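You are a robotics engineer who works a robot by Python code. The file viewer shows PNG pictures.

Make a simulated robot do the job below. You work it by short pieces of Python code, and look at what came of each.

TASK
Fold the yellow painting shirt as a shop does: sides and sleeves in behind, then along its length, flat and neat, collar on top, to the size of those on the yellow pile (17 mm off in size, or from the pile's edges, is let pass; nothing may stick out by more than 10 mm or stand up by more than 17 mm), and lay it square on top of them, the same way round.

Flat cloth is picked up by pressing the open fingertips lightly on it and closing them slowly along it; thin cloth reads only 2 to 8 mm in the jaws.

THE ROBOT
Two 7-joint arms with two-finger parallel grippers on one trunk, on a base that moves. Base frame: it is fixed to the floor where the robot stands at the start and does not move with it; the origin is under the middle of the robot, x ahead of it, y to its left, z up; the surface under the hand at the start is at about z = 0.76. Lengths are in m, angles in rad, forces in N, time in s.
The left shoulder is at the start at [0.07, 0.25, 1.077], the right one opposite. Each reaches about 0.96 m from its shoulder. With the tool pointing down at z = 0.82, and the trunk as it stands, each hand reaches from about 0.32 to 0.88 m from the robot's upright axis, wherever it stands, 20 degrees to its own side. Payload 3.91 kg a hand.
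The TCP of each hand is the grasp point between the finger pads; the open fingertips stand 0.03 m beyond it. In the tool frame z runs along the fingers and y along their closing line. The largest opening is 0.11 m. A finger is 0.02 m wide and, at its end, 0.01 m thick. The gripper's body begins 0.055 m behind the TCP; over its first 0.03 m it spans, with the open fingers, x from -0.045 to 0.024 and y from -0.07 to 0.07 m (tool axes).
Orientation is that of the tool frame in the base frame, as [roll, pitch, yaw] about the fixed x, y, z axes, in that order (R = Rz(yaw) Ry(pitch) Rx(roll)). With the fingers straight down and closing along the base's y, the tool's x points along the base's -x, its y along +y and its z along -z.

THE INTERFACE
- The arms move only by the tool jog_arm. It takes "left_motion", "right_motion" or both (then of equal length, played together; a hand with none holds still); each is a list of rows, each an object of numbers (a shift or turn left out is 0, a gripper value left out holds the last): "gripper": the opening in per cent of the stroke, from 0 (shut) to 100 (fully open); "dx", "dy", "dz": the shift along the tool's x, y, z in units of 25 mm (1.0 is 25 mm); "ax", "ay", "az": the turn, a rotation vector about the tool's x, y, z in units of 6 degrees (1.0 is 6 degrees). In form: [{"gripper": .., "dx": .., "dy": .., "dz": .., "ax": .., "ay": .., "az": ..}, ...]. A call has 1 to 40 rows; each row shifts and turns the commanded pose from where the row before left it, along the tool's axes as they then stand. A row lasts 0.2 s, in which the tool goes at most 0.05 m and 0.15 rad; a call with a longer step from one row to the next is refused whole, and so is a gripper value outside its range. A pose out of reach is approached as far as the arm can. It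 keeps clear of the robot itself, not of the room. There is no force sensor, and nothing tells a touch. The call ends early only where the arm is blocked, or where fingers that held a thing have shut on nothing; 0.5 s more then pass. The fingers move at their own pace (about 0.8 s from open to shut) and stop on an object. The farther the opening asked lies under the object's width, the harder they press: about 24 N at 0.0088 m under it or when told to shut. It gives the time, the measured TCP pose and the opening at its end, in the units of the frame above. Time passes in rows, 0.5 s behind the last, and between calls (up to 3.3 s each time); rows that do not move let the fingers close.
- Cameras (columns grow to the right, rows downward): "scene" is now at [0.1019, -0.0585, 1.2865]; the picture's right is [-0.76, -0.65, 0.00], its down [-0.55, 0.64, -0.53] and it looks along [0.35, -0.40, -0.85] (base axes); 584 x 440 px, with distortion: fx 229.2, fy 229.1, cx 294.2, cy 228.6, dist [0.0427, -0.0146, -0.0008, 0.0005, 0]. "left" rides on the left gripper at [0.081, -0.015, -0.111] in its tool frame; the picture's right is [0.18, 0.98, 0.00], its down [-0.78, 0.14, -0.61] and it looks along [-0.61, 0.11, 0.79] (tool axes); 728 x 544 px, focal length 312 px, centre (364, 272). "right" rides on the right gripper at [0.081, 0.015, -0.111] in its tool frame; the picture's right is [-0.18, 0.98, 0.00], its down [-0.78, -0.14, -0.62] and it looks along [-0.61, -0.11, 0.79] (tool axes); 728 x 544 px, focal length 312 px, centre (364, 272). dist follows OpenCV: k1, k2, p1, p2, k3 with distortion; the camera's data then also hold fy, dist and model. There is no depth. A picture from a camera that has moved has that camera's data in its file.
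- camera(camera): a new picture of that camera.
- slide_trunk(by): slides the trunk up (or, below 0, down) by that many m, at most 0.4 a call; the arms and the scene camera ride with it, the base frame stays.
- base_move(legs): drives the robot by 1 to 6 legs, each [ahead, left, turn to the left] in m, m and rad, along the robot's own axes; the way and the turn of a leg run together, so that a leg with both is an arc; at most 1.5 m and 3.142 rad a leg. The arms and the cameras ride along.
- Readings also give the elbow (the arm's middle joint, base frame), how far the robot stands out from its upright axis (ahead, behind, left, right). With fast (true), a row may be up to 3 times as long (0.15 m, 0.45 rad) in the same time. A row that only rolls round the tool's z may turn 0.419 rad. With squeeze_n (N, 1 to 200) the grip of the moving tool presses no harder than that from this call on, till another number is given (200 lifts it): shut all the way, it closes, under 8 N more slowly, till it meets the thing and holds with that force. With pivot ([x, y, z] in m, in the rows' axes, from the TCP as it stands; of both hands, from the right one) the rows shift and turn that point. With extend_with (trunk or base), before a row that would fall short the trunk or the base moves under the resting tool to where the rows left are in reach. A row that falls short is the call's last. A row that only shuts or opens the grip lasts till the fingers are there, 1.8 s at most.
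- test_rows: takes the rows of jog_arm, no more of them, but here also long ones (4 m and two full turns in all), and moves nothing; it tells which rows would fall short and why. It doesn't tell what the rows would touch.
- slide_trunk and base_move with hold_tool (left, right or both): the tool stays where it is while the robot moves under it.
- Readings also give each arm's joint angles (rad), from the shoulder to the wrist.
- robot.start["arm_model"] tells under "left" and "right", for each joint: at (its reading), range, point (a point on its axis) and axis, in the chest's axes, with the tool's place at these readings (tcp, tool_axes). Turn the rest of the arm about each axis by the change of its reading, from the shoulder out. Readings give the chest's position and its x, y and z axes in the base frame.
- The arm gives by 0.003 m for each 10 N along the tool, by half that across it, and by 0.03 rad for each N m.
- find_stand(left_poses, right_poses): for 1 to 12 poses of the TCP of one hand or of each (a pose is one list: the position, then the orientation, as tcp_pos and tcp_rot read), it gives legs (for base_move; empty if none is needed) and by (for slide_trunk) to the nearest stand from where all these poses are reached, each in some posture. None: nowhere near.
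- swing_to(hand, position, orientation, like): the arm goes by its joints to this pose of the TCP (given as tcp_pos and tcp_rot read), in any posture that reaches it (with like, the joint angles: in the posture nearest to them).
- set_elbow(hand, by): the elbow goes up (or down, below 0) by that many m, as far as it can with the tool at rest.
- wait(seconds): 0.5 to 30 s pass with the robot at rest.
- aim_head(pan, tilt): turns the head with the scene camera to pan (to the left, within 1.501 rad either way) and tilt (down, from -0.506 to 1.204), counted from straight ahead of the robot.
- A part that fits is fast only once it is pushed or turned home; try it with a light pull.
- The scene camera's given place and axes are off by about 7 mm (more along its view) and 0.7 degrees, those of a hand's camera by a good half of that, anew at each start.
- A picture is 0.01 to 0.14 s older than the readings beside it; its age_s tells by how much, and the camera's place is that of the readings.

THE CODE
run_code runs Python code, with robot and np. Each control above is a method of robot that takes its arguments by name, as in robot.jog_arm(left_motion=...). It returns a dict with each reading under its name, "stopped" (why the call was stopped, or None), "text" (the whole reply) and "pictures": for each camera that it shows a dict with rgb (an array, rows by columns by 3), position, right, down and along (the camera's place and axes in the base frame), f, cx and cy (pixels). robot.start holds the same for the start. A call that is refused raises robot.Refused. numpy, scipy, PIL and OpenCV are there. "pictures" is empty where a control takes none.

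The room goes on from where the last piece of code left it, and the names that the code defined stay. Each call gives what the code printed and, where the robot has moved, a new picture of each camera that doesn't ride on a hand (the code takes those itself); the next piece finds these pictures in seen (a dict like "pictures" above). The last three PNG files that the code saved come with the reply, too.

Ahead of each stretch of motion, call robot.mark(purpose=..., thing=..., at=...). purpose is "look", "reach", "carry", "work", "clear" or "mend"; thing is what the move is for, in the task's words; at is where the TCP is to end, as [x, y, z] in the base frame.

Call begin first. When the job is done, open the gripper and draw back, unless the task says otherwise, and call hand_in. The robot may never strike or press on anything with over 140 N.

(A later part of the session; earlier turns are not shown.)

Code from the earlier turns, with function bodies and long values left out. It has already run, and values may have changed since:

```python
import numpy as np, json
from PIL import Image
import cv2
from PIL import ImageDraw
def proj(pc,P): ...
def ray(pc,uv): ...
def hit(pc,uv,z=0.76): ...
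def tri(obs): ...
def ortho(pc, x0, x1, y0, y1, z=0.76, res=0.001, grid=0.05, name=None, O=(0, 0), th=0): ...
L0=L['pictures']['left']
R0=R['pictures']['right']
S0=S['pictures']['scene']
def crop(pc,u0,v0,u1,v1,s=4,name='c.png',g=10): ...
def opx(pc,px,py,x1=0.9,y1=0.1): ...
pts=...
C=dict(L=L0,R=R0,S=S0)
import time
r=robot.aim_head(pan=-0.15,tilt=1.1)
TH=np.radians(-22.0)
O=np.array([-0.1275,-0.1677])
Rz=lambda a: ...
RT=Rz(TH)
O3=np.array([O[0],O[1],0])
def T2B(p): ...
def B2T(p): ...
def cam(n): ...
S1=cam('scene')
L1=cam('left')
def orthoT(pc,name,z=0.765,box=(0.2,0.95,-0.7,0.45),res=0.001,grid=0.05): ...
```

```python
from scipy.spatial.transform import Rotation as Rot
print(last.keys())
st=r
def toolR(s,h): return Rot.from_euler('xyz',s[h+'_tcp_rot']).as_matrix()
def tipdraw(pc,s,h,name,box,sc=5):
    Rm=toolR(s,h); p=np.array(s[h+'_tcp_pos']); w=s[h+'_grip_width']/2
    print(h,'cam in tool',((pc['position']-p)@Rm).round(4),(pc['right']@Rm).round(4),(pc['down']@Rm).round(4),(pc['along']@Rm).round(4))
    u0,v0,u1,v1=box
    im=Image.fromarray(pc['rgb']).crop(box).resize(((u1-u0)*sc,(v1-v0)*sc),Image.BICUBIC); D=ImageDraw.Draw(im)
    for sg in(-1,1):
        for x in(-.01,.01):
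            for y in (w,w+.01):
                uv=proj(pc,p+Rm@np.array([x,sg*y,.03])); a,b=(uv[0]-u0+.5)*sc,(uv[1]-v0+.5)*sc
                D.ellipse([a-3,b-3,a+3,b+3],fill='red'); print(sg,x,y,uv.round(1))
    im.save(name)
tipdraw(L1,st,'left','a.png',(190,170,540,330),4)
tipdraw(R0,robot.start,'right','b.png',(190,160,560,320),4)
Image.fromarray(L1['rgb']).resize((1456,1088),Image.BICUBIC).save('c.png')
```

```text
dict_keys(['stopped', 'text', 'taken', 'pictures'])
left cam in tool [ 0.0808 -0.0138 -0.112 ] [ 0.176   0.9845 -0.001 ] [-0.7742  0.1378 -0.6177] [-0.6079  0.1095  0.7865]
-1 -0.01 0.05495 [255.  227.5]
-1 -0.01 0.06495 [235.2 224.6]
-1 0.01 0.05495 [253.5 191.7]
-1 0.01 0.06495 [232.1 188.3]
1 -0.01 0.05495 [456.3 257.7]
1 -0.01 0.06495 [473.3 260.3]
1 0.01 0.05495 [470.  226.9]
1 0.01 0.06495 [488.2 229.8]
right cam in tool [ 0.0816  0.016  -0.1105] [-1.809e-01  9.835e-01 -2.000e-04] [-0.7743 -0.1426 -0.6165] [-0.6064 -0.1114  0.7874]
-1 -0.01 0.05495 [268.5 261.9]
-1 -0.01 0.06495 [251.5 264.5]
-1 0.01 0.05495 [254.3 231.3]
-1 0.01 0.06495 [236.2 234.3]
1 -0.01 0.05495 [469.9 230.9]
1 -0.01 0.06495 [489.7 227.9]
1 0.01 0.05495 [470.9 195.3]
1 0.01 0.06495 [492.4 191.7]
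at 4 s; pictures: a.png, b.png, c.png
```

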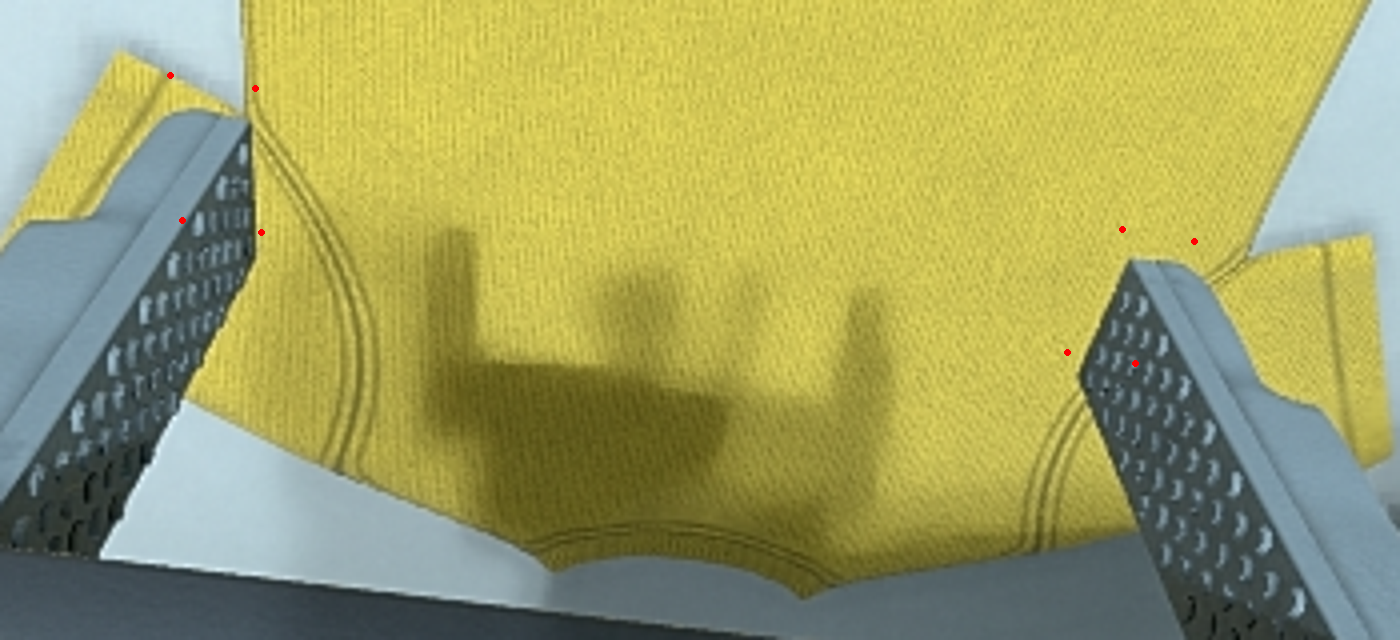

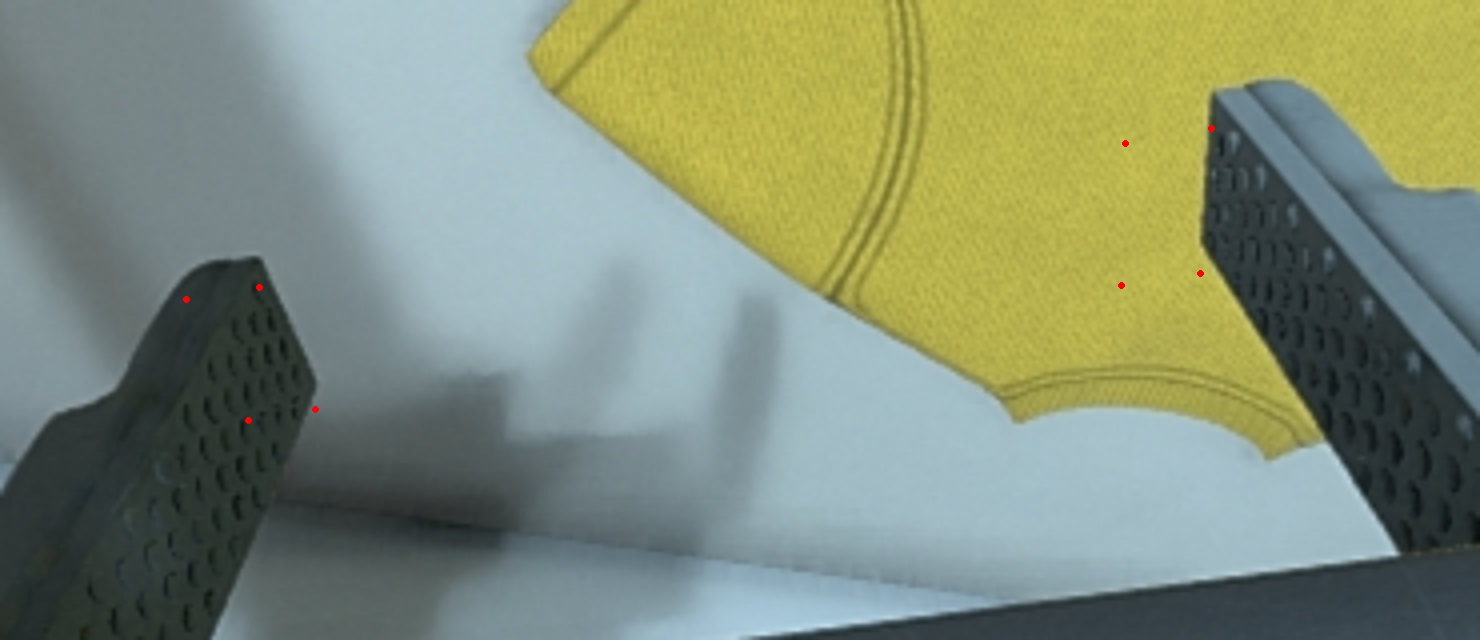

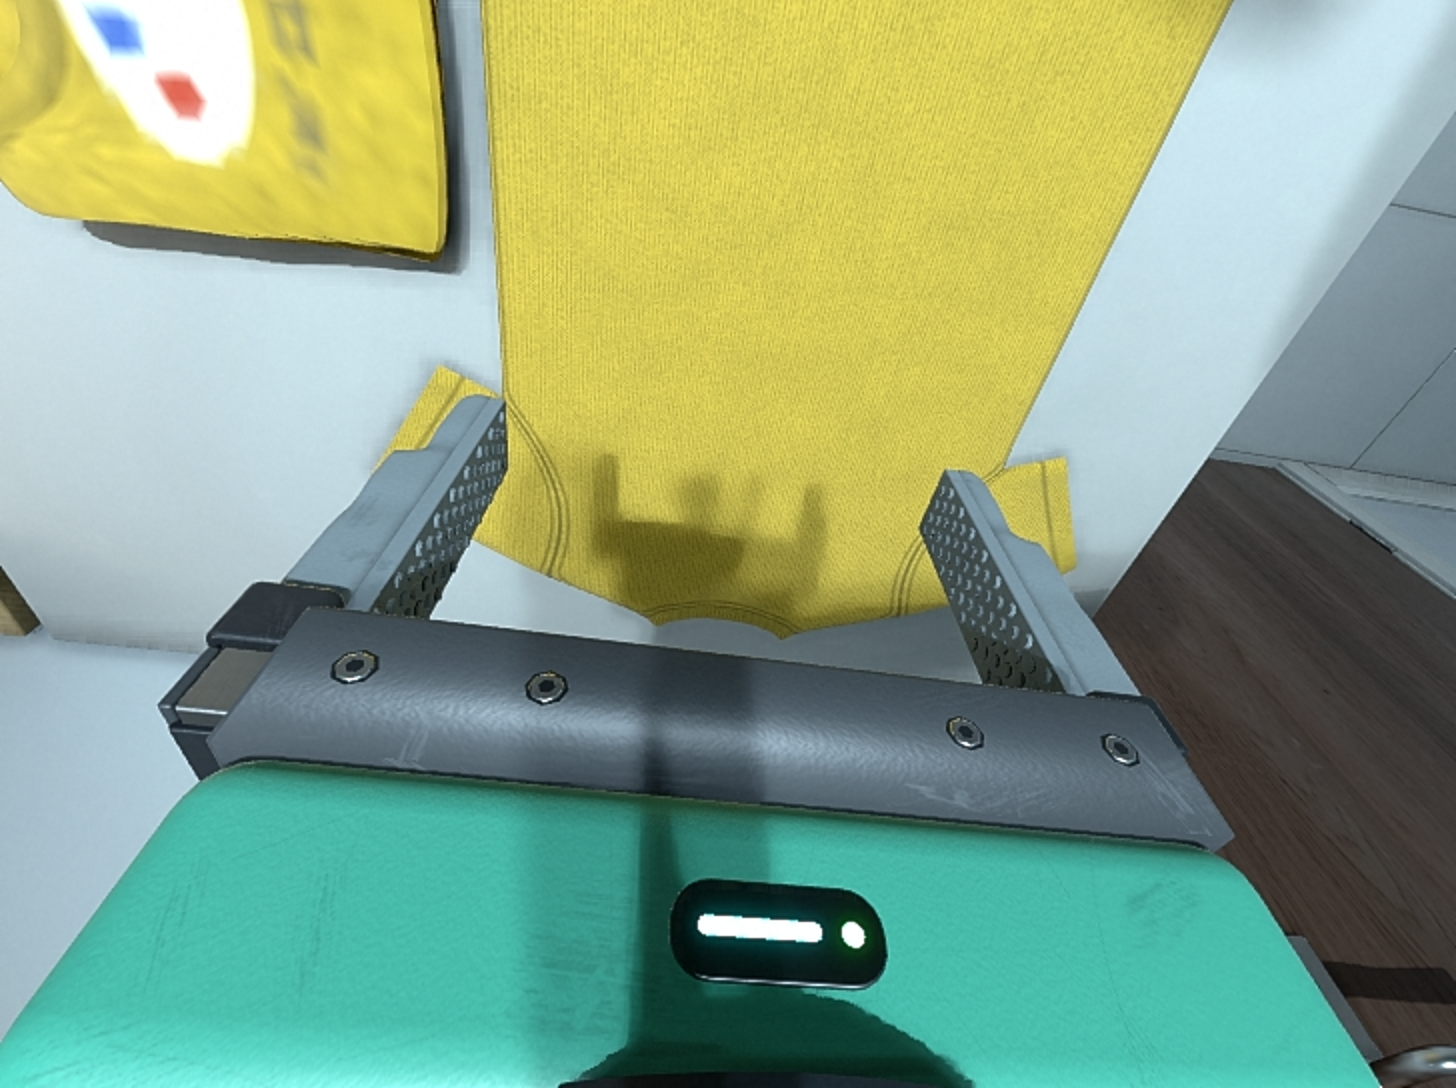

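```python
from scipy.optimize import least_squares
from scipy.ndimage import map_coordinates, gaussian_filter
def corr(pc,e):
    # e: shift (right,down,along), rotation vector about the same axes
    M=np.stack([pc['right'],pc['down'],pc['along']],1)
    U,_,V=np.linalg.svd(M); M=U@V
    q=dict(pc); q['position']=pc['position']+M@e[:3]
    M2=M@Rot.from_rotvec(e[3:6]).as_matrix()
    q['right'],q['down'],q['along']=M2.T
    return q
def moved(pc,d,about):
    q=dict(pc); Rm=Rot.from_rotvec(d[3:6]).as_matrix()
    q['position']=Rm@(pc['position']-about)+about+d[:3]
    for k in('right','down','along'): q[k]=Rm@pc[k]
    return q
def yel(pc):
    a=pc['rgb'].astype(float); return ((a[...,0]+a[...,1])/2-a[...,2])/(a.sum(-1)/3+15)
V0=np.array([[.385,.165],[.643,.166],[.628,.203],[.717,.257],[.785,.142],[.815,.07],[.816,-.06],[.788,-.135],[.722,-.253],[.633,-.198],[.646,-.163],[.387,-.163]])
E=[(0,1),(1,2),(2,3),(3,4),(4,5),(6,7),(7,8),(8,9),(9,10),(10,11),(11,0)]
masks={'L':[[(255,195),(225,192),(190,222),(140,285),(70,330),(0,480),(0,544),(728,544),(728,500),(620,380),(560,320),(520,265),(485,230),(468,230),(455,265),(485,338),(222,305),(258,236)]],
       'R':[[(258,219),(235,222),(195,262),(120,340),(0,500),(0,544),(728,544),(728,330),(640,280),(570,205),(515,175),(488,178),(485,222),(530,293),(240,325),(273,256)]],
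       'S0':[[(70,440),(330,186),(345,186),(584,300),(584,440)]],'S1':[]}
pics={'S0':S0,'S1':S1,'L0':L0,'L1':L1,'R0':R0}
def edgepts(pc,mk,V,z,rng=0.02):
    Y=gaussian_filter(yel(pc),0.6); m=np.zeros(Y.shape,np.uint8)
    for p in mk: cv2.fillPoly(m,[np.array(p,np.int32)],1)
    out=[]
    for ei,(a,b) in enumerate(E):
        A,Bv=V[a],V[b]; Ln=np.linalg.norm(Bv-A); t=(Bv-A)/Ln; n=np.array([-t[1],t[0]])
        if np.dot(n,(A+Bv)/2-np.array([.62,0]))<0 and ei not in(1,8): n=-n
        if ei in(1,8) and n[0]>0: n=-n
        for s in np.arange(0.012,Ln-0.011,0.008):
            d=np.arange(-rng,rng if ei!=9 else min(rng,0.012),0.0005)
            P=T2B(np.c_[A+t*s+d[:,None]*n,np.full(len(d),z)]); uv=proj(pc,P)
            if np.isnan(uv).any() or uv.min()<1 or uv[:,0].max()>Y.shape[1]-2 or uv[:,1].max()>Y.shape[0]-2: continue
            y=map_coordinates(Y,[uv[:,1],uv[:,0]],order=1)
            hi,lo=y[:5].mean(),y[-5:].mean()
            if hi<0.4 or lo>0.15: continue
            k=np.where(y<(hi+lo)/2)[0][0]
            if k<3: continue
            f=(y[k-1]-(hi+lo)/2)/(y[k-1]-y[k]); w=uv[k-1]+f*(uv[k]-uv[k-1])
            if m[int(w[1]),int(w[0])]: continue
            out.append((ei,w))
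    return out
tipsL=[((.01,-.055),(252.25,199.5)),((-.01,-.055),(253.25,234.25)),((.01,.055),(472.25,234.5)),((-.01,.055),(459.25,264.0))]
tipsR=[((.01,-.055),(254.5,223.75)),((-.01,-.055),(268.75,255.25)),((.01,.055),(492.5,182.75)),((-.01,.055),(489.75,220.25))]
scrL=[(177,332.7),(272.6,343.3),(482,366),(560,374)]; scrR=[(151.3,376.5),(240.5,366),(489.5,337),(607,324)]
def nomcam(sg):
    al=np.array([-0.6072,sg*0.1104,0.787]); ri=np.array([sg*0.1785,0.984,0.]); ri-=al*(ri@al)/(al@al); al/=np.linalg.norm(al); ri/=np.linalg.norm(ri)
    return dict(position=np.array([.0812,-sg*.015,-.1112]),right=ri,down=np.cross(al,ri),along=al,f=312.4,cx=364.,cy=272.)
NC={'left':nomcam(1),'right':nomcam(-1)}
def unpack(x):
    return dict(eS=x[0:6],eL=x[6:12],eR=x[12:18],base=x[18:21],aL=x[21:27],aR=x[27:33],z=x[33],scr=x[34:39],tip=x[39:41],V=x[41:].reshape(-1,2))
def cams(p):
    bm=np.array([p['base'][0],p['base'][1],0,0,0,p['base'][2]])
    c={'S1':corr(S1,p['eS']),'L1':moved(corr(L1,p['eL']),np.r_[RT@p['aL'][:3],RT@p['aL'][3:]],np.array(st['left_tcp_pos']))}
    c['S0']=moved(corr(S0,p['eS']),bm,np.zeros(3))
    c['L0']=moved(moved(corr(L0,p['eL']),p['aL'],np.array(robot.start['left_tcp_pos'])),bm,np.zeros(3))
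    c['R0']=moved(moved(corr(R0,p['eR']),p['aR'],np.array(robot.start['right_tcp_pos'])),bm,np.zeros(3))
    return c
def res(x,parts=False):
    p=unpack(x); c=cams(p); out={}
    for k,ob in EP.items():
        ei=np.array([o[0] for o in ob]); w=np.array([o[1] for o in ob]); pc=c[k]
        A=p['V'][[E[i][0] for i in ei]]; Bv=p['V'][[E[i][1] for i in ei]]
        D=RAY[k]@np.stack([pc['right'],pc['down'],pc['along']]); s=(p['z']-pc['position'][2])/D[:,2]
        X=B2T(pc['position']+D*s[:,None])[:,:2]; t=(Bv-A)/np.linalg.norm(Bv-A,axis=1)[:,None]
        out[k]=((X-A)[:,0]*t[:,1]-(X-A)[:,1]*t[:,0])/(0.0015 if k[0]=='S' else 0.001)
    sx,sz,y1,y2,y0=p['scr']
    for h,e,tp,sc in(('left',p['eL'],tipsL,scrL),('right',p['eR'],tipsR,scrR)):
        pc=corr(NC[h],e)
        out[h]=np.concatenate([proj(pc,[np.sign(a[0])*p['tip'][0],a[1],p['tip'][1]])-b for a,b in tp]+[proj(pc,[sx,y+y0,sz])-b for y,b in zip((-y2,-y1,y1,y2),sc)])/0.6
    sH=np.array([.003,.003,.006,.007,.007,.007])
    out['prior']=np.r_[p['eS']/[.005,.005,.009,.012,.012,.012],p['eL']/sH,p['eR']/sH,p['base']/[.004,.004,.005],p['aL']/[.002,.002,.002,.005,.005,.005],p['aR']/[.002,.002,.002,.005,.005,.005],(p['z']-.762)/.005,(p['tip']-[.01,.03])/[.001,.001],y0/.002,(p['V']-V0).ravel()/.03]
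    return out if parts else np.concatenate(list(out.values()))
x=np.r_[np.zeros(33),.762,.024,-.055,.025,.05,0,.01,.03,V0.ravel()]
for it in range(3):
    p=unpack(x); c=cams(p)
    EP={k:edgepts(c[k],masks.get(k,masks.get(k[0])),p['V'],p['z'],0.03 if it==0 else 0.012) for k in pics}
    RAY={k:np.array([[ray(pics[k],o[1])@pics[k][a] for a in('right','down','along')] for o in ob]) for k,ob in EP.items()}
    sol=least_squares(res,x,loss='soft_l1',x_scale=0.003); x=sol.x
p=unpack(x); np.set_printoptions(suppress=True,precision=4,linewidth=150)
for k,v in p.items(): print(k,np.round(v,4))
print({k:(len(v),round(float(np.sqrt((v**2).mean())),2)) for k,v in res(x,True).items()})
print('sd',np.sqrt(np.diag(np.linalg.inv(sol.jac.T@sol.jac)))[[33,41,42,49,50]])
CAL={'scene':p['eS'],'left':p['eL'],'right':p['eR']}; c=cams(p); ZT=p['z']; VS=p['V'].copy()
a=orthoT(c['S1'],'oS.png',z=ZT); b=orthoT(c['L1'],None,z=ZT); d=orthoT(c['R0'],None,z=ZT)
Image.fromarray(((a.astype(int)+b+d)/3).astype(np.uint8)).save('mix.png')
```

```text
eS [ 0.0014  0.0013 -0.0027  0.0026 -0.0031 -0.005 ]
eL [ 0.0005 -0.0003  0.0027  0.0154  0.0001  0.007 ]
eR [-0.0025  0.0024  0.0142  0.0055 -0.0087  0.0026]
base [-0.0012 -0.0013  0.0003]
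aL [-0.0023 -0.0008 -0.0017 -0.0001  0.0025 -0.0009]
aR [ 0.0013 -0.0001  0.0021  0.0003  0.0079 -0.0024]
z 0.7618
scr [ 0.0223 -0.0628  0.0248  0.0452  0.0002]
tip [0.0094 0.0299]
V [[ 0.3832  0.1667]
 [ 0.6473  0.1701]
 [ 0.6309  0.2088]
 [ 0.7224  0.2673]
 [ 0.782   0.1689]
 [ 0.8214  0.0726]
 [ 0.8216 -0.0621]
 [ 0.7876 -0.1526]
 [ 0.7305 -0.2551]
 [ 0.637  -0.1983]
 [ 0.6526 -0.1603]
 [ 0.3887 -0.1647]]
{'S0': (113, 0.21), 'S1': (174, 0.22), 'L0': (44, 0.47), 'L1': (95, 0.18), 'R0': (82, 0.45), 'left': (16, 0.38), 'right': (16, 0.3), 'prior': (61, 0.64)}
sd [0.0025 0.0014 0.0015 0.0033 0.0045]
at 4 s; pictures: oS.png, mix.png
```

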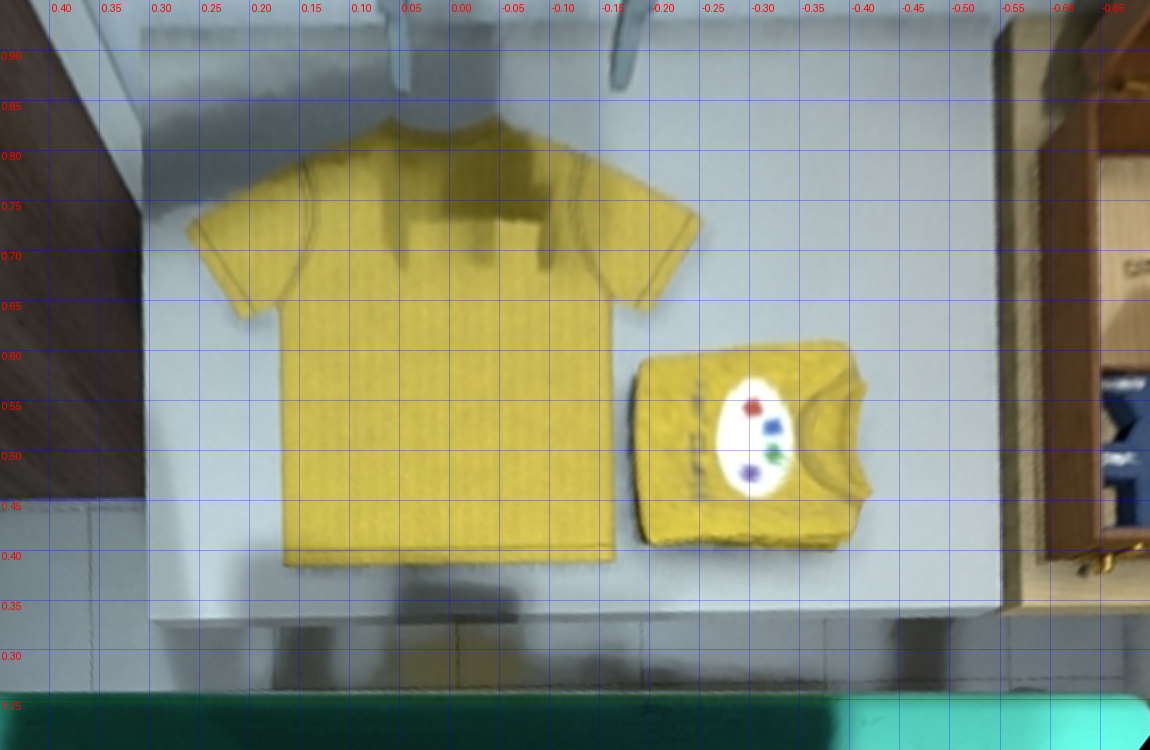

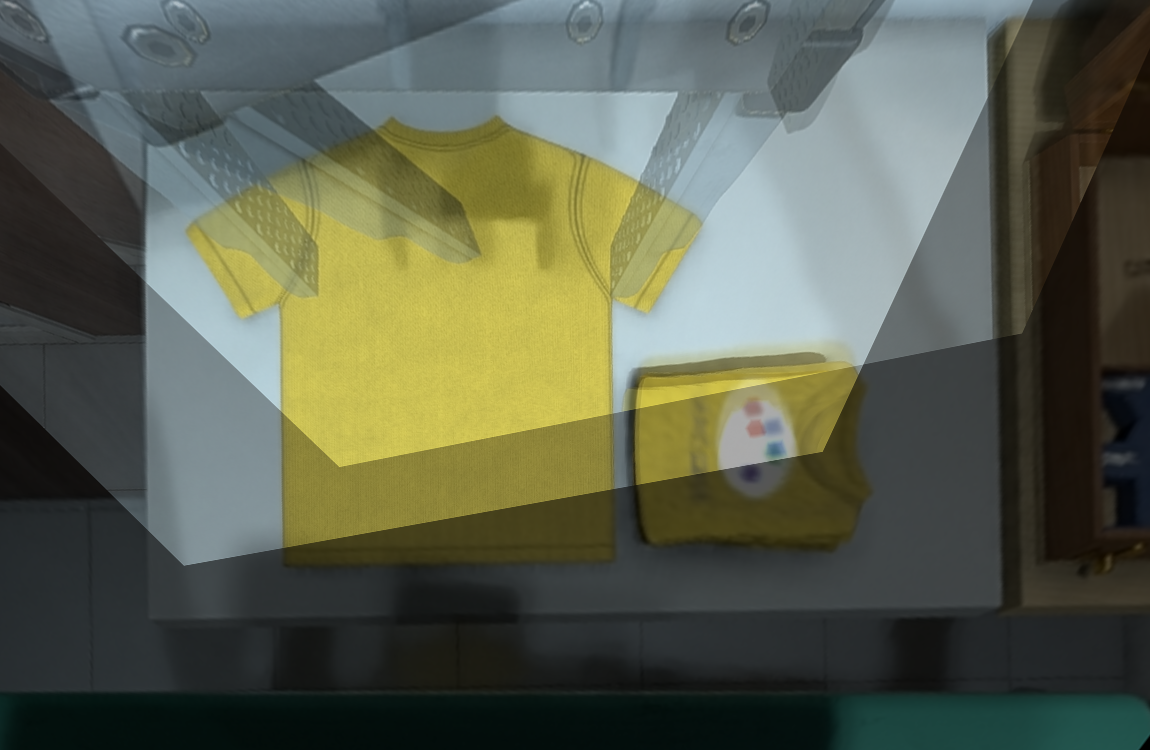

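```python
VB=T2B(np.c_[VS,np.zeros(len(VS))])
a=(VB[1]+VB[10])/2-(VB[0]+VB[11])/2
TH=np.arctan2(a[1],a[0]); RT=Rz(TH)
mid=(VB[0]+VB[11])/2; O3=mid-RT@np.array([0.386,0,0]); O=O3[:2]
print(np.degrees(TH),O); VS=B2T(VB)[:,:2]; print(VS)
def cam(n): return corr(robot.camera(camera=n)['pictures'][n],CAL[n])
def blob(pc,kind,near,rad=12):
    a=pc['rgb'].astype(float); R_,G_,B_=a[...,0],a[...,1],a[...,2]
    s={'red':(R_-np.maximum(G_,B_)),'blue':B_-R_}[kind]
    yy,xx=np.mgrid[:a.shape[0],:a.shape[1]]; m=(xx-near[0])**2+(yy-near[1])**2<rad**2
    s=s*m; s=np.clip(s-0.55*s.max(),0,None); return np.array([(s*xx).sum(),(s*yy).sum()])/s.sum()
for kind,n1,n0,nl in(('red',(372,169.5),(381,168.5),(90,48)),('blue',(381,174),(389,171),(60,14))):
    ob=[(c['S1'],blob(S1,kind,n1,5)),(c['S0'],blob(S0,kind,n0,5)),(c['L1'],blob(L1,kind,nl,16))]
    X,e=tri(ob); print(kind,B2T(X),e)
ZP=X[2]
bx=(0.34,0.64,-0.45,-0.13)
ims=[orthoT(c[k],f'p{k}.png',z=ZP,box=bx,res=0.0005,grid=0.02) for k in('S1','L1')]
Image.fromarray(np.concatenate([np.array(Image.open(f'p{k}.png')) for k in('S1','L1')],1)).save('pile.png')
crop(R0,190,0,450,70,5,'c.png')
```

```text
-21.159003087660075 [-0.1292 -0.172 ]
[[ 0.3857  0.1657]
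 [ 0.6497  0.1653]
 [ 0.634   0.2042]
 [ 0.7263  0.2614]
 [ 0.7845  0.1621]
 [ 0.8224  0.0651]
 [ 0.8207 -0.0695]
 [ 0.7853 -0.1595]
 [ 0.7267 -0.2611]
 [ 0.6341 -0.203 ]
 [ 0.6503 -0.1653]
 [ 0.3863 -0.1657]]
red [ 0.5121 -0.2868  0.7945] [0.02182590049699089, 0.24778738897863467, 1.1822591773562598]
blue [ 0.4941 -0.3054  0.794 ] [0.127867070248027, 0.19599974605739864, 0.9320605366722967]
at 4 s; pictures: pL1.png, pile.png, c.png
```

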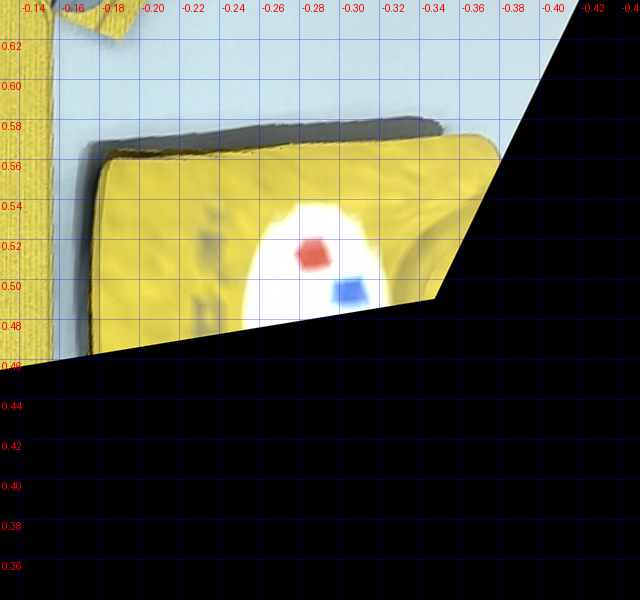

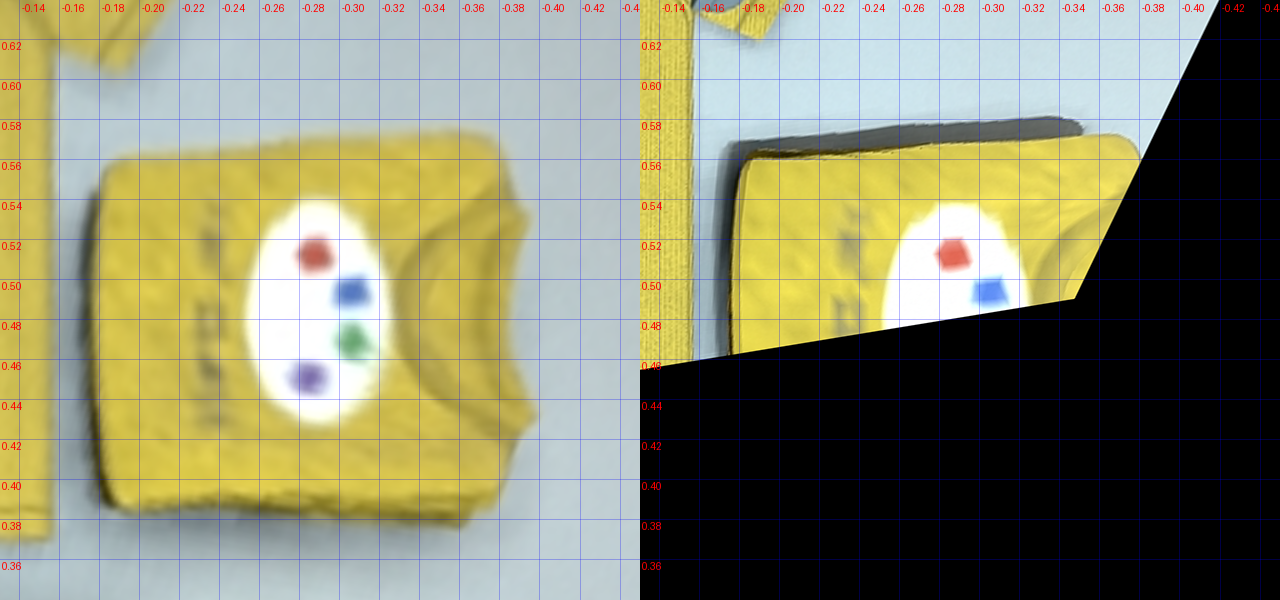

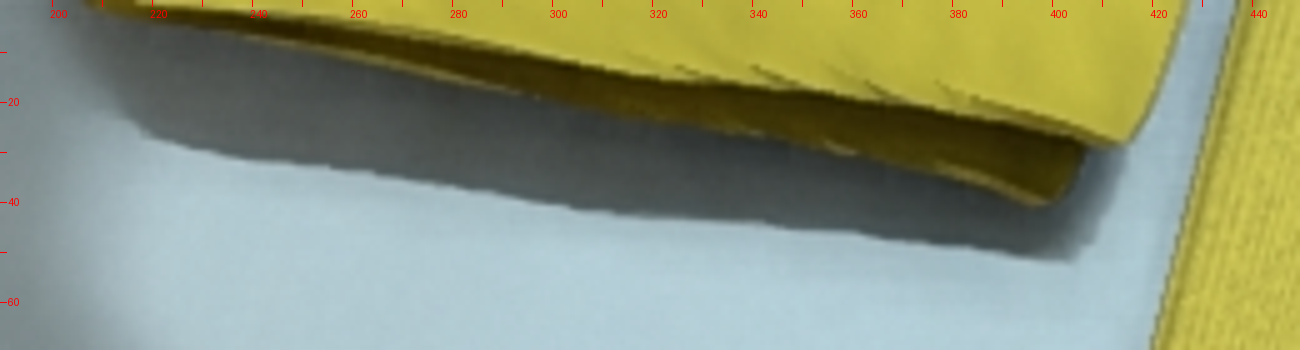

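```python
from scipy.spatial.transform import Slerp
RD=np.diag([-1.,1.,-1.])
def ori(yaw=0,rx=0,ry=0):
    # yaw about the vertical, then leans about the table's x and y (degrees)
    return Rot.from_euler('y',ry,degrees=True).as_matrix()@Rot.from_euler('x',rx,degrees=True).as_matrix()@Rz(np.radians(yaw))@RD
def meas(s,h):
    Rm=RT.T@toolR(s,h); return B2T(s[h+'_tcp_pos'])+0.03*Rm[:,2],Rm
CMD={h:meas(st,h) for h in('left','right')}; GR={'left':0.11,'right':0.11}
def rows(start,path):
    p,Rm=start; t=p-0.03*Rm[:,2]; out=[]
    for q,Rq,g in path:
        tq=np.asarray(q)-0.03*Rq[:,2]; d=Rm.T@(tq-t)/0.025; a=Rot.from_matrix(Rm.T@Rq).as_rotvec()/np.radians(6)
        row=dict(dx=d[0],dy=d[1],dz=d[2],ax=a[0],ay=a[1],az=a[2]); row={k:float(v) for k,v in row.items()}
        if g is not None: row['gripper']=float(np.clip(g/0.11*100,0,100))
        out.append(row); t,Rm=tq,Rq
    return out
def ease(n):
    t=np.arange(1,n+1)/n; return 0.5*t+0.5*(1-np.cos(np.pi*t))/2
def bez(P,t):
    P=[np.asarray(p,float) for p in P]
    while len(P)>1: P=[a*(1-t)+b*t for a,b in zip(P[:-1],P[1:])]
    return P[0]
def seg(start,via,R1,n,g0=None,g1=None):
    sl=Slerp([0,1],Rot.from_matrix([start[1],R1]))
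    return [(bez([start[0]]+list(via),t),sl(min(t,1)).as_matrix(),None if g1 is None else g1) for t in ease(n)]
def args(L_,R_):
    a={}
    if L_: a['left_motion']=rows(CMD['left'],L_)
    if R_: a['right_motion']=rows(CMD['right'],R_)
    return a
def test(L_=None,R_=None): print(robot.test_rows(**args(L_,R_))['text'])
def report(s):
    for h in('left','right'):
        p,Rm=meas(s,h); e=Rot.from_matrix(Rm@CMD[h][1].T).as_rotvec()
        print(h,'tip',p.round(4),'err mm',((p-CMD[h][0])*1000).round(1),'rot err deg',np.degrees(e).round(2),'grip',s[h+'_grip_width'],'elbow',B2T(s[h+'_elbow']).round(2),'q',s[h+'_joint angles'])
    print('t',s['time_s'],'stopped',s['stopped'],'chest',s['chest position'])
def go(L_=None,R_=None,**k):
    global st
    st=robot.jog_arm(**args(L_,R_),**k)
    for h,P in(('left',L_),('right',R_)):
        if P: CMD[h]=(np.asarray(P[-1][0],float),P[-1][1])
    if st['stopped']: print(st['text'])
    report(st); return st
def mark(purpose,thing,P):
    q,Rq,_=P[-1]; robot.mark(purpose=purpose,thing=thing,at=[float(v) for v in T2B(np.asarray(q)-0.03*Rq[:,2])])
print(CMD)
n=22
PL=seg(CMD['left'],[(0.66,0.17,0.97),(0.708,0.218,0.87),(0.708,0.218,0.795)],ori(),n,g1=0.04)
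PR=seg(CMD['right'],[(0.42,-0.3,1.0),(0.405,0.14,0.93),(0.405,0.14,0.795)],ori(),n+6,g1=0.036)
PL=PL+[PL[-1]]*6
for P,h in((PL,'left'),(PR,'right')): print(max(np.linalg.norm([r_['dx'],r_['dy'],r_['dz']])*.025 for r_ in rows(CMD[h],P)))
test(PL,PR)
```

```text
{'left': (array([ 0.5478, -0.0425,  0.9926]), array([[-1.    ,  0.0093,  0.003 ],
       [ 0.0093,  1.    ,  0.0036],
       [-0.003 ,  0.0036, -1.    ]])), 'right': (array([ 0.3917, -0.6009,  1.0236]), array([[-0.9999,  0.0133,  0.0001],
       [ 0.0133,  0.9999,  0.0086],
       [-0.    ,  0.0086, -1.    ]]))}
0.02616806069569771
0.04406805430781041
right hand would fall short: row 15, 16, 17, 18, 19, 20, 21, 22, 23, 24, 25, 26, 28 (row 15: joint 1, 2 at its end (1 is at the shoulder); short by 0.006 m and 0.0 rad; another posture of the arm reaches the last pose; with extend_with the robot looks for a place from which the rows are in reach)
at 4 s; pictures: scene
```

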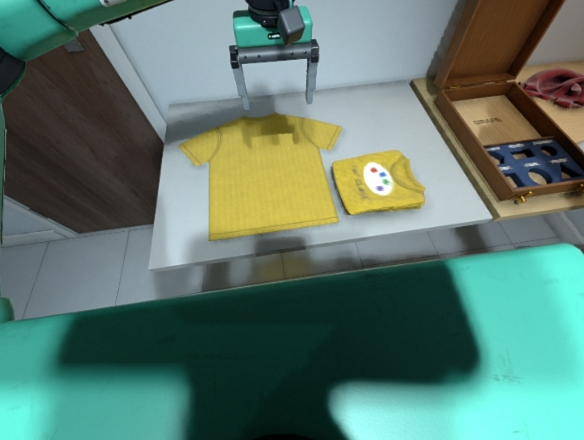

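```python
AM=robot.start['arm_model']
def chest(s): 
    A=np.array(s['chest axes']).T; U,_,V=np.linalg.svd(A); return B2T(s['chest position']),RT.T@(U@V)
def rodr(a,t):
    K=np.array([[0,-a[2],a[1]],[a[2],0,-a[0]],[-a[1],a[0],0]]); return np.eye(3)+np.sin(t)*K+(1-np.cos(t))*K@K
def fk(h,q,ch=None):
    m=AM[h]; cp,cR=ch or CH; Rm=cR.copy(); t=cp.copy(); pts=[]; ax=[]
    for i in range(7):
        a=np.array(m['axis'][i]); a/=np.linalg.norm(a); p=np.array(m['point'][i])
        pts.append(Rm@p+t); ax.append(Rm@a)
        Ri=rodr(a,q[i]-m['at'][i]); t=Rm@(p-Ri@p)+t; Rm=Rm@Ri
    Rt=Rm@np.array(m['tool_axes']).T; tcp=Rm@np.array(m['tcp'])+t
    return tcp+0.03*Rt[:,2],Rt,np.array(pts),np.array(ax)
CH=chest(st); print(CH)
for h in('left','right'): print(fk(h,st[h+'_joint angles'])[:2],CMD[h][0])
def ik(h,p,Rm,q0,ch=None,wm=0.0):
    lo,hi=np.array(AM[h]['range']).T; q=np.clip(np.array(q0,float),lo+1e-3,hi-1e-3)
    for it in range(80):
        t,Rt,pts,ax=fk(h,q,ch); e=np.r_[p-t,0.3*Rot.from_matrix(Rm@Rt.T).as_rotvec()]
        J=np.r_[np.cross(ax,t-pts).T,0.3*ax.T]
        act=np.ones(7)
        for _ in range(3):
            Ja=J*act; Ji=Ja.T@np.linalg.inv(Ja@Ja.T+1e-4*np.eye(6)); dq=Ji@e
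            if wm and it<50:
                u=(2*q-lo-hi)/(hi-lo); dq+=(np.eye(7)-Ji@Ja)@(-wm*u**5*act)
            bad=((q+dq<lo)|(q+dq>hi))&(act>0)
            if not bad.any(): break
            act[bad]=0
        dq*=min(1,0.3/(np.abs(dq).max()+1e-9)); q=np.clip(q+dq,lo,hi)
        if np.linalg.norm(e)<1e-4 and (not wm or it>50): break
    return q,np.linalg.norm(e),float(np.minimum(q-lo,hi-q).min())
rng=np.random.default_rng(0)
def allik(h,p,Rm,n=30,ch=None):
    lo,hi=np.array(AM[h]['range']).T; out=[]
    for i in range(n):
        q,e,m=ik(h,np.array(p),Rm,rng.uniform(lo,hi),ch,0.3)
        if e<1e-3 and not any(np.abs(q-o[0]).max()<0.4 for o in out): out.append((q,m))
    for q,m in sorted(out,key=lambda o:-o[1]): print('  ',q.round(2),'margin',round(m,2),'elbow',fk(h,q,ch)[2][3].round(2))
for nm,h,p,Rm in(('R hem L','right',(0.405,0.14,0.76),ori()),('R hem L end','right',(0.405,0.06,0.775),ori(rx=40)),('L sleeve','left',(0.708,0.218,0.76),ori()),('L sleeve end','left',(0.708,-0.015,0.775),ori()),
                 ('L hem L','left',(0.405,0.14,0.76),ori()),('L hem L end','left',(0.405,0.06,0.775),ori(rx=40)),('R sleeve L','right',(0.708,0.218,0.76),ori())):
    print(nm,Rm[:,2].round(2)); allik(h,p,Rm)
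```

```text
(array([0.0103, 0.0046, 1.0764]), array([[ 0.9999,  0.013 ,  0.003 ],
       [-0.013 ,  0.9999, -0.002 ],
       [-0.003 ,  0.002 ,  1.    ]]))
(array([ 0.5445, -0.0406,  0.9944]), array([[-0.9999,  0.0099,  0.0062],
       [ 0.0099,  1.    ,  0.0021],
       [-0.0062,  0.0021, -0.9999]])) [ 0.5478 -0.0425  0.9926]
(array([ 0.389 , -0.5991,  1.0264]), array([[-0.9999,  0.0152,  0.0045],
       [ 0.0152,  0.9999,  0.0076],
       [-0.0044,  0.0077, -1.    ]])) [ 0.3917 -0.6009  1.0236]
R hem L [ 0.  0. -1.]
   [ 1.47 -0.02 -1.74  1.78  1.44 -1.43  1.81] margin 0.38 elbow [ 0.47 -0.22  1.03]
   [ 1.54 -0.04 -1.8   1.78 -1.65  1.36 -1.33] margin 0.37 elbow [ 0.47 -0.22  1.06]
R hem L end [ 0.    0.64 -0.77]
   [ 1.33  0.57 -1.72  2.18 -1.95  0.76 -1.49] margin 0.33 elbow [ 0.41 -0.45  0.99]
   [ 0.94  0.56 -1.31  2.18 -2.    1.09 -1.66] margin 0.33 elbow [ 0.36 -0.44  0.87]
   [ 1.15  0.58 -1.53  2.18  1.17 -0.91  1.57] margin 0.33 elbow [ 0.39 -0.45  0.94]
L sleeve [ 0.  0. -1.]
   [ 1.49  0.57 -1.7   1.31 -1.59  1.39 -2.39] margin 0.61 elbow [0.43 0.45 1.05]
   [ 1.37  0.58 -1.49  1.31  1.42 -1.5   0.74] margin 0.51 elbow [0.42 0.45 1.01]
L sleeve end [ 0.  0. -1.]
   [ 1.45  0.11 -1.58  1.04  1.48 -1.49  0.95] margin 0.51 elbow [0.48 0.27 1.03]
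   [ 1.51  0.1  -1.71  1.04 -1.55  1.42 -2.19] margin 0.5 elbow [0.48 0.27 1.05]
L hem L [ 0.  0. -1.]
   [ 1.47  0.73 -1.77  2.28 -1.81  1.42 -1.55] margin 0.23 elbow [0.39 0.51 1.04]
   [ 1.42  0.74 -1.72  2.28  1.32 -1.46  1.58] margin 0.23 elbow [0.39 0.51 1.03]
L hem L end [ 0.    0.64 -0.77]
   [ 1.77 -0.03 -2.11  1.88 -1.35  1.67 -1.33] margin 0.34 elbow [0.47 0.22 1.15]
   [ 1.75 -0.02 -2.09  1.88  1.77 -1.7   1.82] margin 0.31 elbow [0.48 0.23 1.14]
R sleeve L [ 0.  0. -1.]
at 4 s; pictures: none, as the robot has not moved
```

```python
qR,e,m=ik('right',np.array([0.405,0.135,0.83]),ori(),[1.6,-0.02,-1.74,1.78,1.44,-1.43,1.81]); print(qR,e,m)
q0=np.array(st['right_joint angles'])
for t in np.linspace(0,1,11):
    p_,Rm,pts,_=fk('right',q0+(qR-q0)*t); print(round(t,1),p_.round(3),Rm[:,2].round(2),'elbow',pts[3].round(2))
PL=seg(CMD['left'],[(0.66,0.17,0.97),(0.708,0.218,0.87),(0.708,0.218,0.80)],ori(),14,g1=0.04)
test(PL)
```

```text
[ 1.6022 -0.0051 -1.6675  1.8226  1.5771 -1.4692  1.8129] 5.3525064226903325e-06 0.3963172330631716
0.0 [ 0.389 -0.599  1.026] [ 0.    0.01 -1.  ] elbow [ 0.02 -0.61  1.22]
0.1 [ 0.414 -0.57   0.957] [ 0.01  0.16 -0.99] elbow [ 0.04 -0.64  1.15]
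0.2 [ 0.449 -0.514  0.9  ] [-0.01  0.29 -0.96] elbow [ 0.09 -0.64  1.08]
0.3 [ 0.484 -0.437  0.859] [-0.05  0.38 -0.92] elbow [ 0.14 -0.63  1.03]
0.4 [ 0.514 -0.345  0.836] [-0.1   0.44 -0.89] elbow [ 0.21 -0.61  0.99]
0.5 [ 0.531 -0.245  0.829] [-0.16  0.45 -0.88] elbow [ 0.28 -0.57  0.97]
0.6 [ 0.531 -0.145  0.832] [-0.2   0.41 -0.89] elbow [ 0.34 -0.52  0.96]
0.7 [ 0.515 -0.052  0.839] [-0.22  0.34 -0.92] elbow [ 0.4  -0.45  0.98]
0.8 [0.484 0.028 0.843] [-0.2   0.24 -0.95] elbow [ 0.44 -0.38  1.01]
0.9 [0.445 0.091 0.841] [-0.12  0.12 -0.99] elbow [ 0.47 -0.31  1.04]
1.0 [0.405 0.135 0.83 ] [-0.  0. -1.] elbow [ 0.47 -0.23  1.09]
every row is in reach
at 4 s; pictures: scene
```

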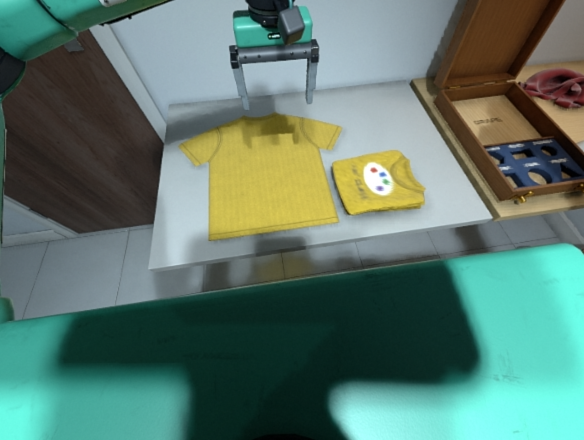

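```python
pS=np.array([0.405,0.11,0.92])
qR,e,m=ik('right',pS,ori(),[1.75,0.02,-1.7,1.85,1.6,-1.5,1.81]); print(qR,e,m)
zmin=min(fk('right',q0+(qR-q0)*t)[0][2] for t in np.linspace(0,1,21)); print('lowest',zmin)
assert zmin>0.86 and e<1e-3
def swing(h,p,Rm,like):
    global st
    st=robot.swing_to(hand=h,position=[float(v) for v in T2B(p-0.03*Rm[:,2])],orientation=[float(v) for v in Rot.from_matrix(RT@Rm).as_euler('xyz')],like=[float(v) for v in like])
    CMD[h]=(np.array(p),Rm); report(st)
mark('reach','left sleeve of the yellow painting shirt',PL); go(PL)
PR=seg((pS,ori()),[(0.405,0.138,0.87),(0.405,0.138,0.80)],ori(),5,g1=0.036)
mark('reach','left hem corner of the yellow painting shirt',PR)
swing('right',pS,ori(),qR)
assert np.linalg.norm(meas(st,'right')[0]-pS)<0.01
go(None,PR)
def look(*names,sc=1.5):
    global PIC
    PIC={n:cam(n) for n in('scene','left','right')}
    for n in names:
        im=Image.fromarray(PIC[n]['rgb']); s=2 if n=='scene' else sc
        im.resize((int(im.width*s),int(im.height*s)),Image.BICUBIC).save(n+'.png')
look('left','right'); P2=PIC; st2=st
```

```text
[ 1.7675  0.0651 -1.5756  1.8741  1.7606 -1.5202  1.7906] 1.8264173726389472e-05 0.46656140797557843
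lowest 0.8881226225326172
left tip [0.707  0.2188 0.8017] err mm [-1.   0.8  1.7] rot err deg [ 0.09 -0.11 -0.25] grip 0.0399 elbow [0.42 0.46 1.05] q [1.492, 0.6, -1.581, 1.349, -1.627, 1.499, -2.381]
right tip [ 0.3918 -0.6008  1.0237] err mm [0.1 0.  0.1] rot err deg [0. 0. 0.] grip 0.1099 elbow [ 0.02 -0.61  1.22] q [0.468, 1.97, -0.349, 1.82, 1.96, -1.62, 0.099]
t 7.7 stopped None chest [-0.1178, -0.1706, 1.0768]
left tip [0.7077 0.2205 0.8008] err mm [-0.3  2.5  0.8] rot err deg [ 0.03 -0.11 -0.25] grip 0.0399 elbow [0.42 0.46 1.05] q [1.499, 0.6, -1.59, 1.353, -1.62, 1.496, -2.379]
right tip [0.4049 0.1106 0.9202] err mm [-0.1  0.6  0.2] rot err deg [-0.09  0.   -0.13] grip 0.1099 elbow [ 0.47 -0.25  1.15] q [1.752, 0.063, -1.553, 1.883, 1.749, -1.545, 1.81]
t 13.2 stopped None chest [-0.1154, -0.1687, 1.076]
left tip [0.7078 0.2205 0.8007] err mm [-0.2  2.5  0.7] rot err deg [ 0.03 -0.11 -0.25] grip 0.0399 elbow [0.42 0.46 1.05] q [1.499, 0.6, -1.592, 1.353, -1.62, 1.496, -2.377]
right tip [0.4042 0.1377 0.7993] err mm [-0.8 -0.3 -0.7] rot err deg [-0.21  0.17 -0.13] grip 0.0364 elbow [ 0.47 -0.22  1.08] q [1.593, -0.023, -1.735, 1.819, 1.553, -1.408, 1.829]
t 14.6 stopped None chest [-0.1152, -0.1687, 1.0763]
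at 15 s; pictures: scene, left.png, right.png
```

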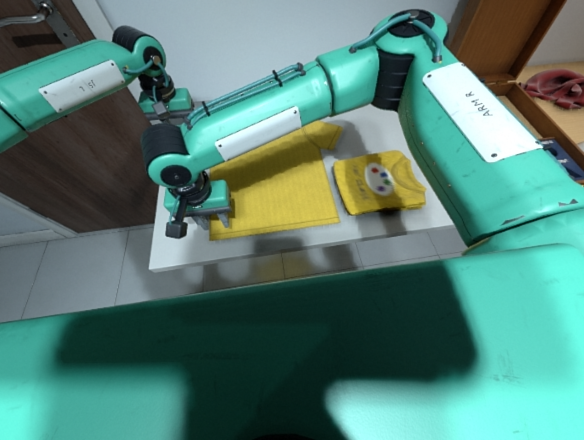

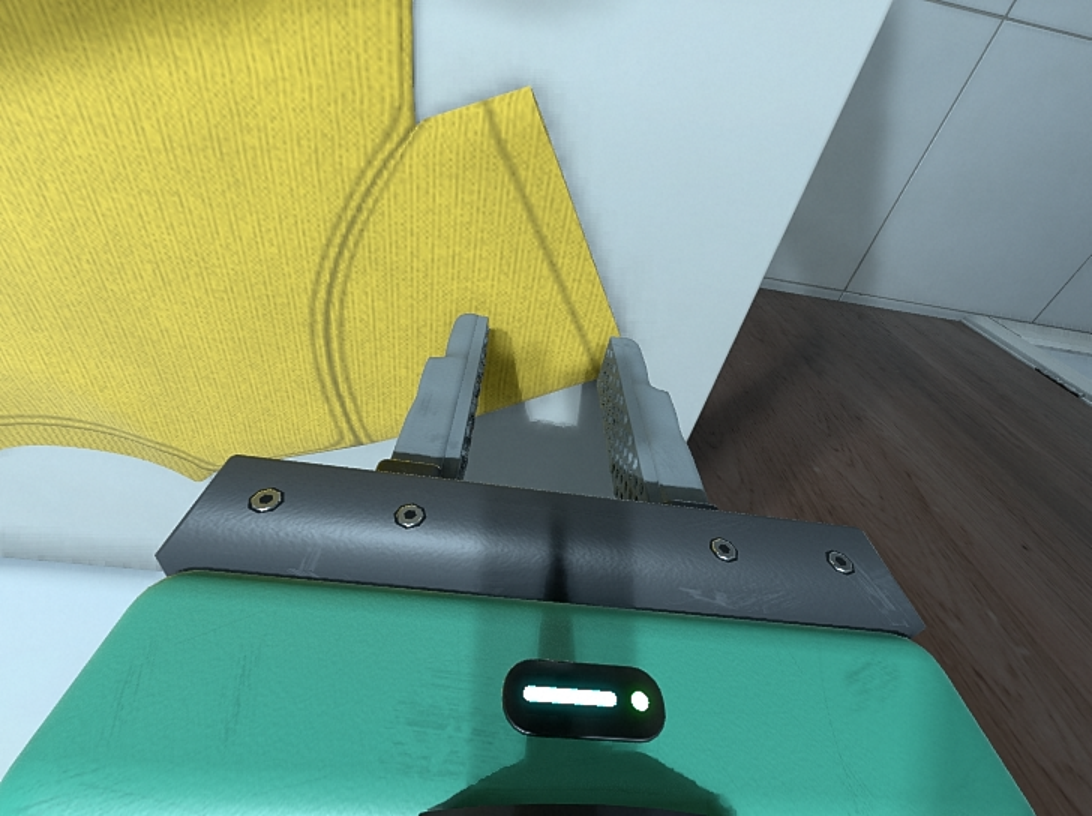

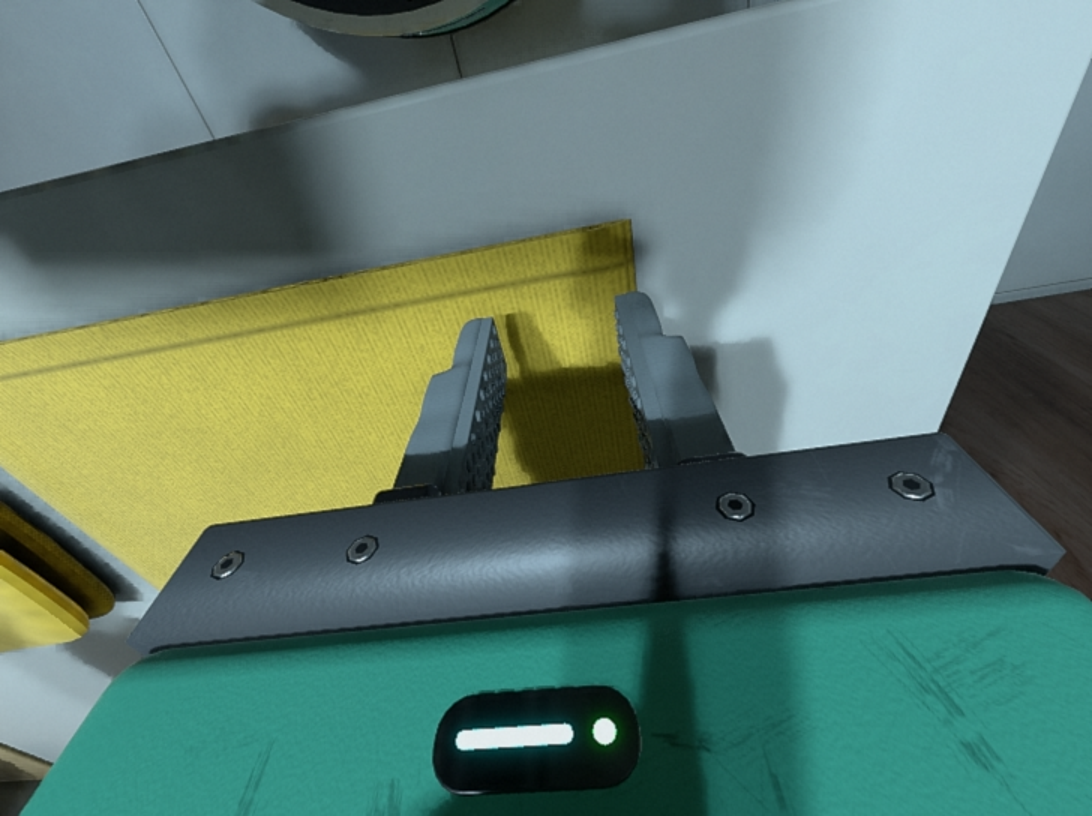

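```python
def overlay(pc,name,box,z=0.762,res=0.0004,polys=(),grid=0.02):
    orthoT(pc,name,z=z,box=box,res=res,grid=grid); I=Image.open(name); D=ImageDraw.Draw(I)
    for P,col in polys:
        Q=[((box[3]-y)/res,(box[1]-x)/res) for x,y in P]; D.line(Q+Q[:1],fill=col)
    I.save(name)
def feet(x,y,w): return [([(x-.01,y+s*w/2),(x+.01,y+s*w/2),(x+.01,y+s*(w/2+.01)),(x-.01,y+s*(w/2+.01))],'magenta') for s in(-1,1)]
overlay(P2['left'],'a.png',(0.58,0.86,0.0,0.34),polys=[(VS,'red')]+feet(0.708,0.2205,0.04))
overlay(P2['right'],'b.png',(0.31,0.5,-0.08,0.33),polys=[(VS,'red')]+feet(0.404,0.138,0.036))
```

```text
at 15 s; pictures: a.png, b.png
```

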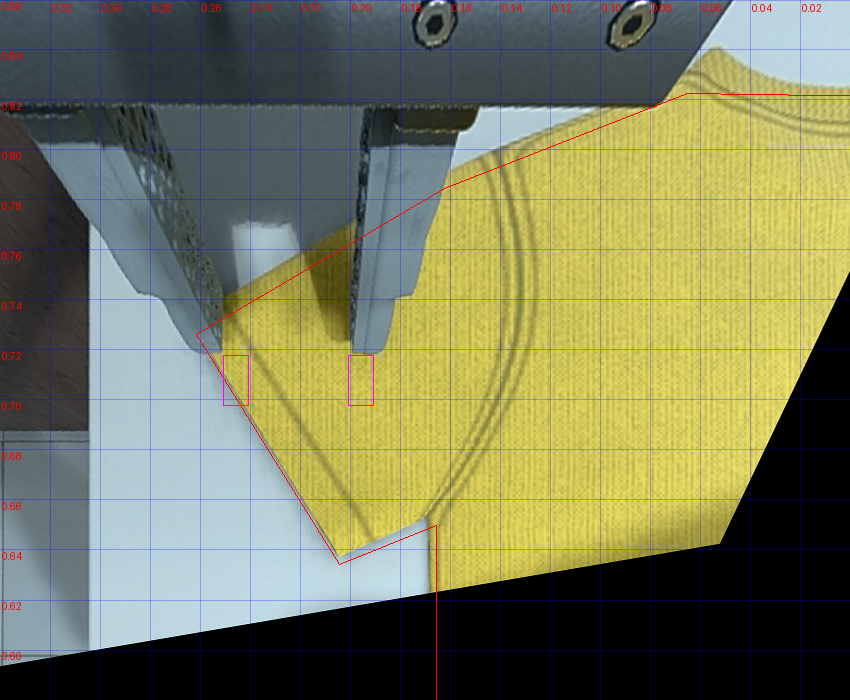

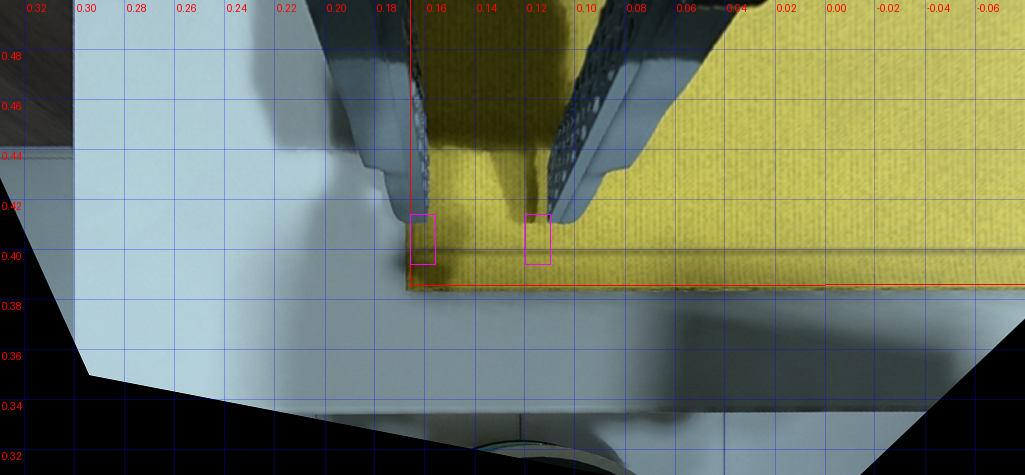

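```python
PL=seg(CMD['left'],[(0.711,0.217,0.78),(0.711,0.217,0.763)],ori(),5)
PR=seg(CMD['right'],[(0.402,0.140,0.78),(0.402,0.140,0.761)],ori(),5)
mark('reach','left side of the yellow painting shirt',PL); go(PL,PR)
look()
def zoom(name,items,s=3):
    ims=[]
    for n,box in items:
        im=Image.fromarray(PIC[n]['rgb']).crop(box); ims.append(np.array(im.resize((im.width*s,im.height*s),Image.BICUBIC)))
    Image.fromarray(np.concatenate(ims,1)).save(name)
zoom('z.png',[('left',(240,110,490,350)),('right',(240,110,490,350))])
```

```text
left tip [0.7104 0.2189 0.7656] err mm [-0.6  1.9  2.6] rot err deg [ 0.03 -0.17 -0.25] grip 0.0399 elbow [0.42 0.46 1.03] q [1.452, 0.585, -1.606, 1.321, -1.648, 1.445, -2.389]
right tip [0.4017 0.14   0.7627] err mm [-0.3 -0.   1.7] rot err deg [ 0.21  0.11 -0.13] grip 0.0357 elbow [ 0.47 -0.22  1.06] q [1.538, -0.033, -1.785, 1.801, 1.487, -1.368, 1.836]
t 16.4 stopped None chest [-0.1158, -0.1686, 1.0764]
at 16 s; pictures: scene, z.png
```

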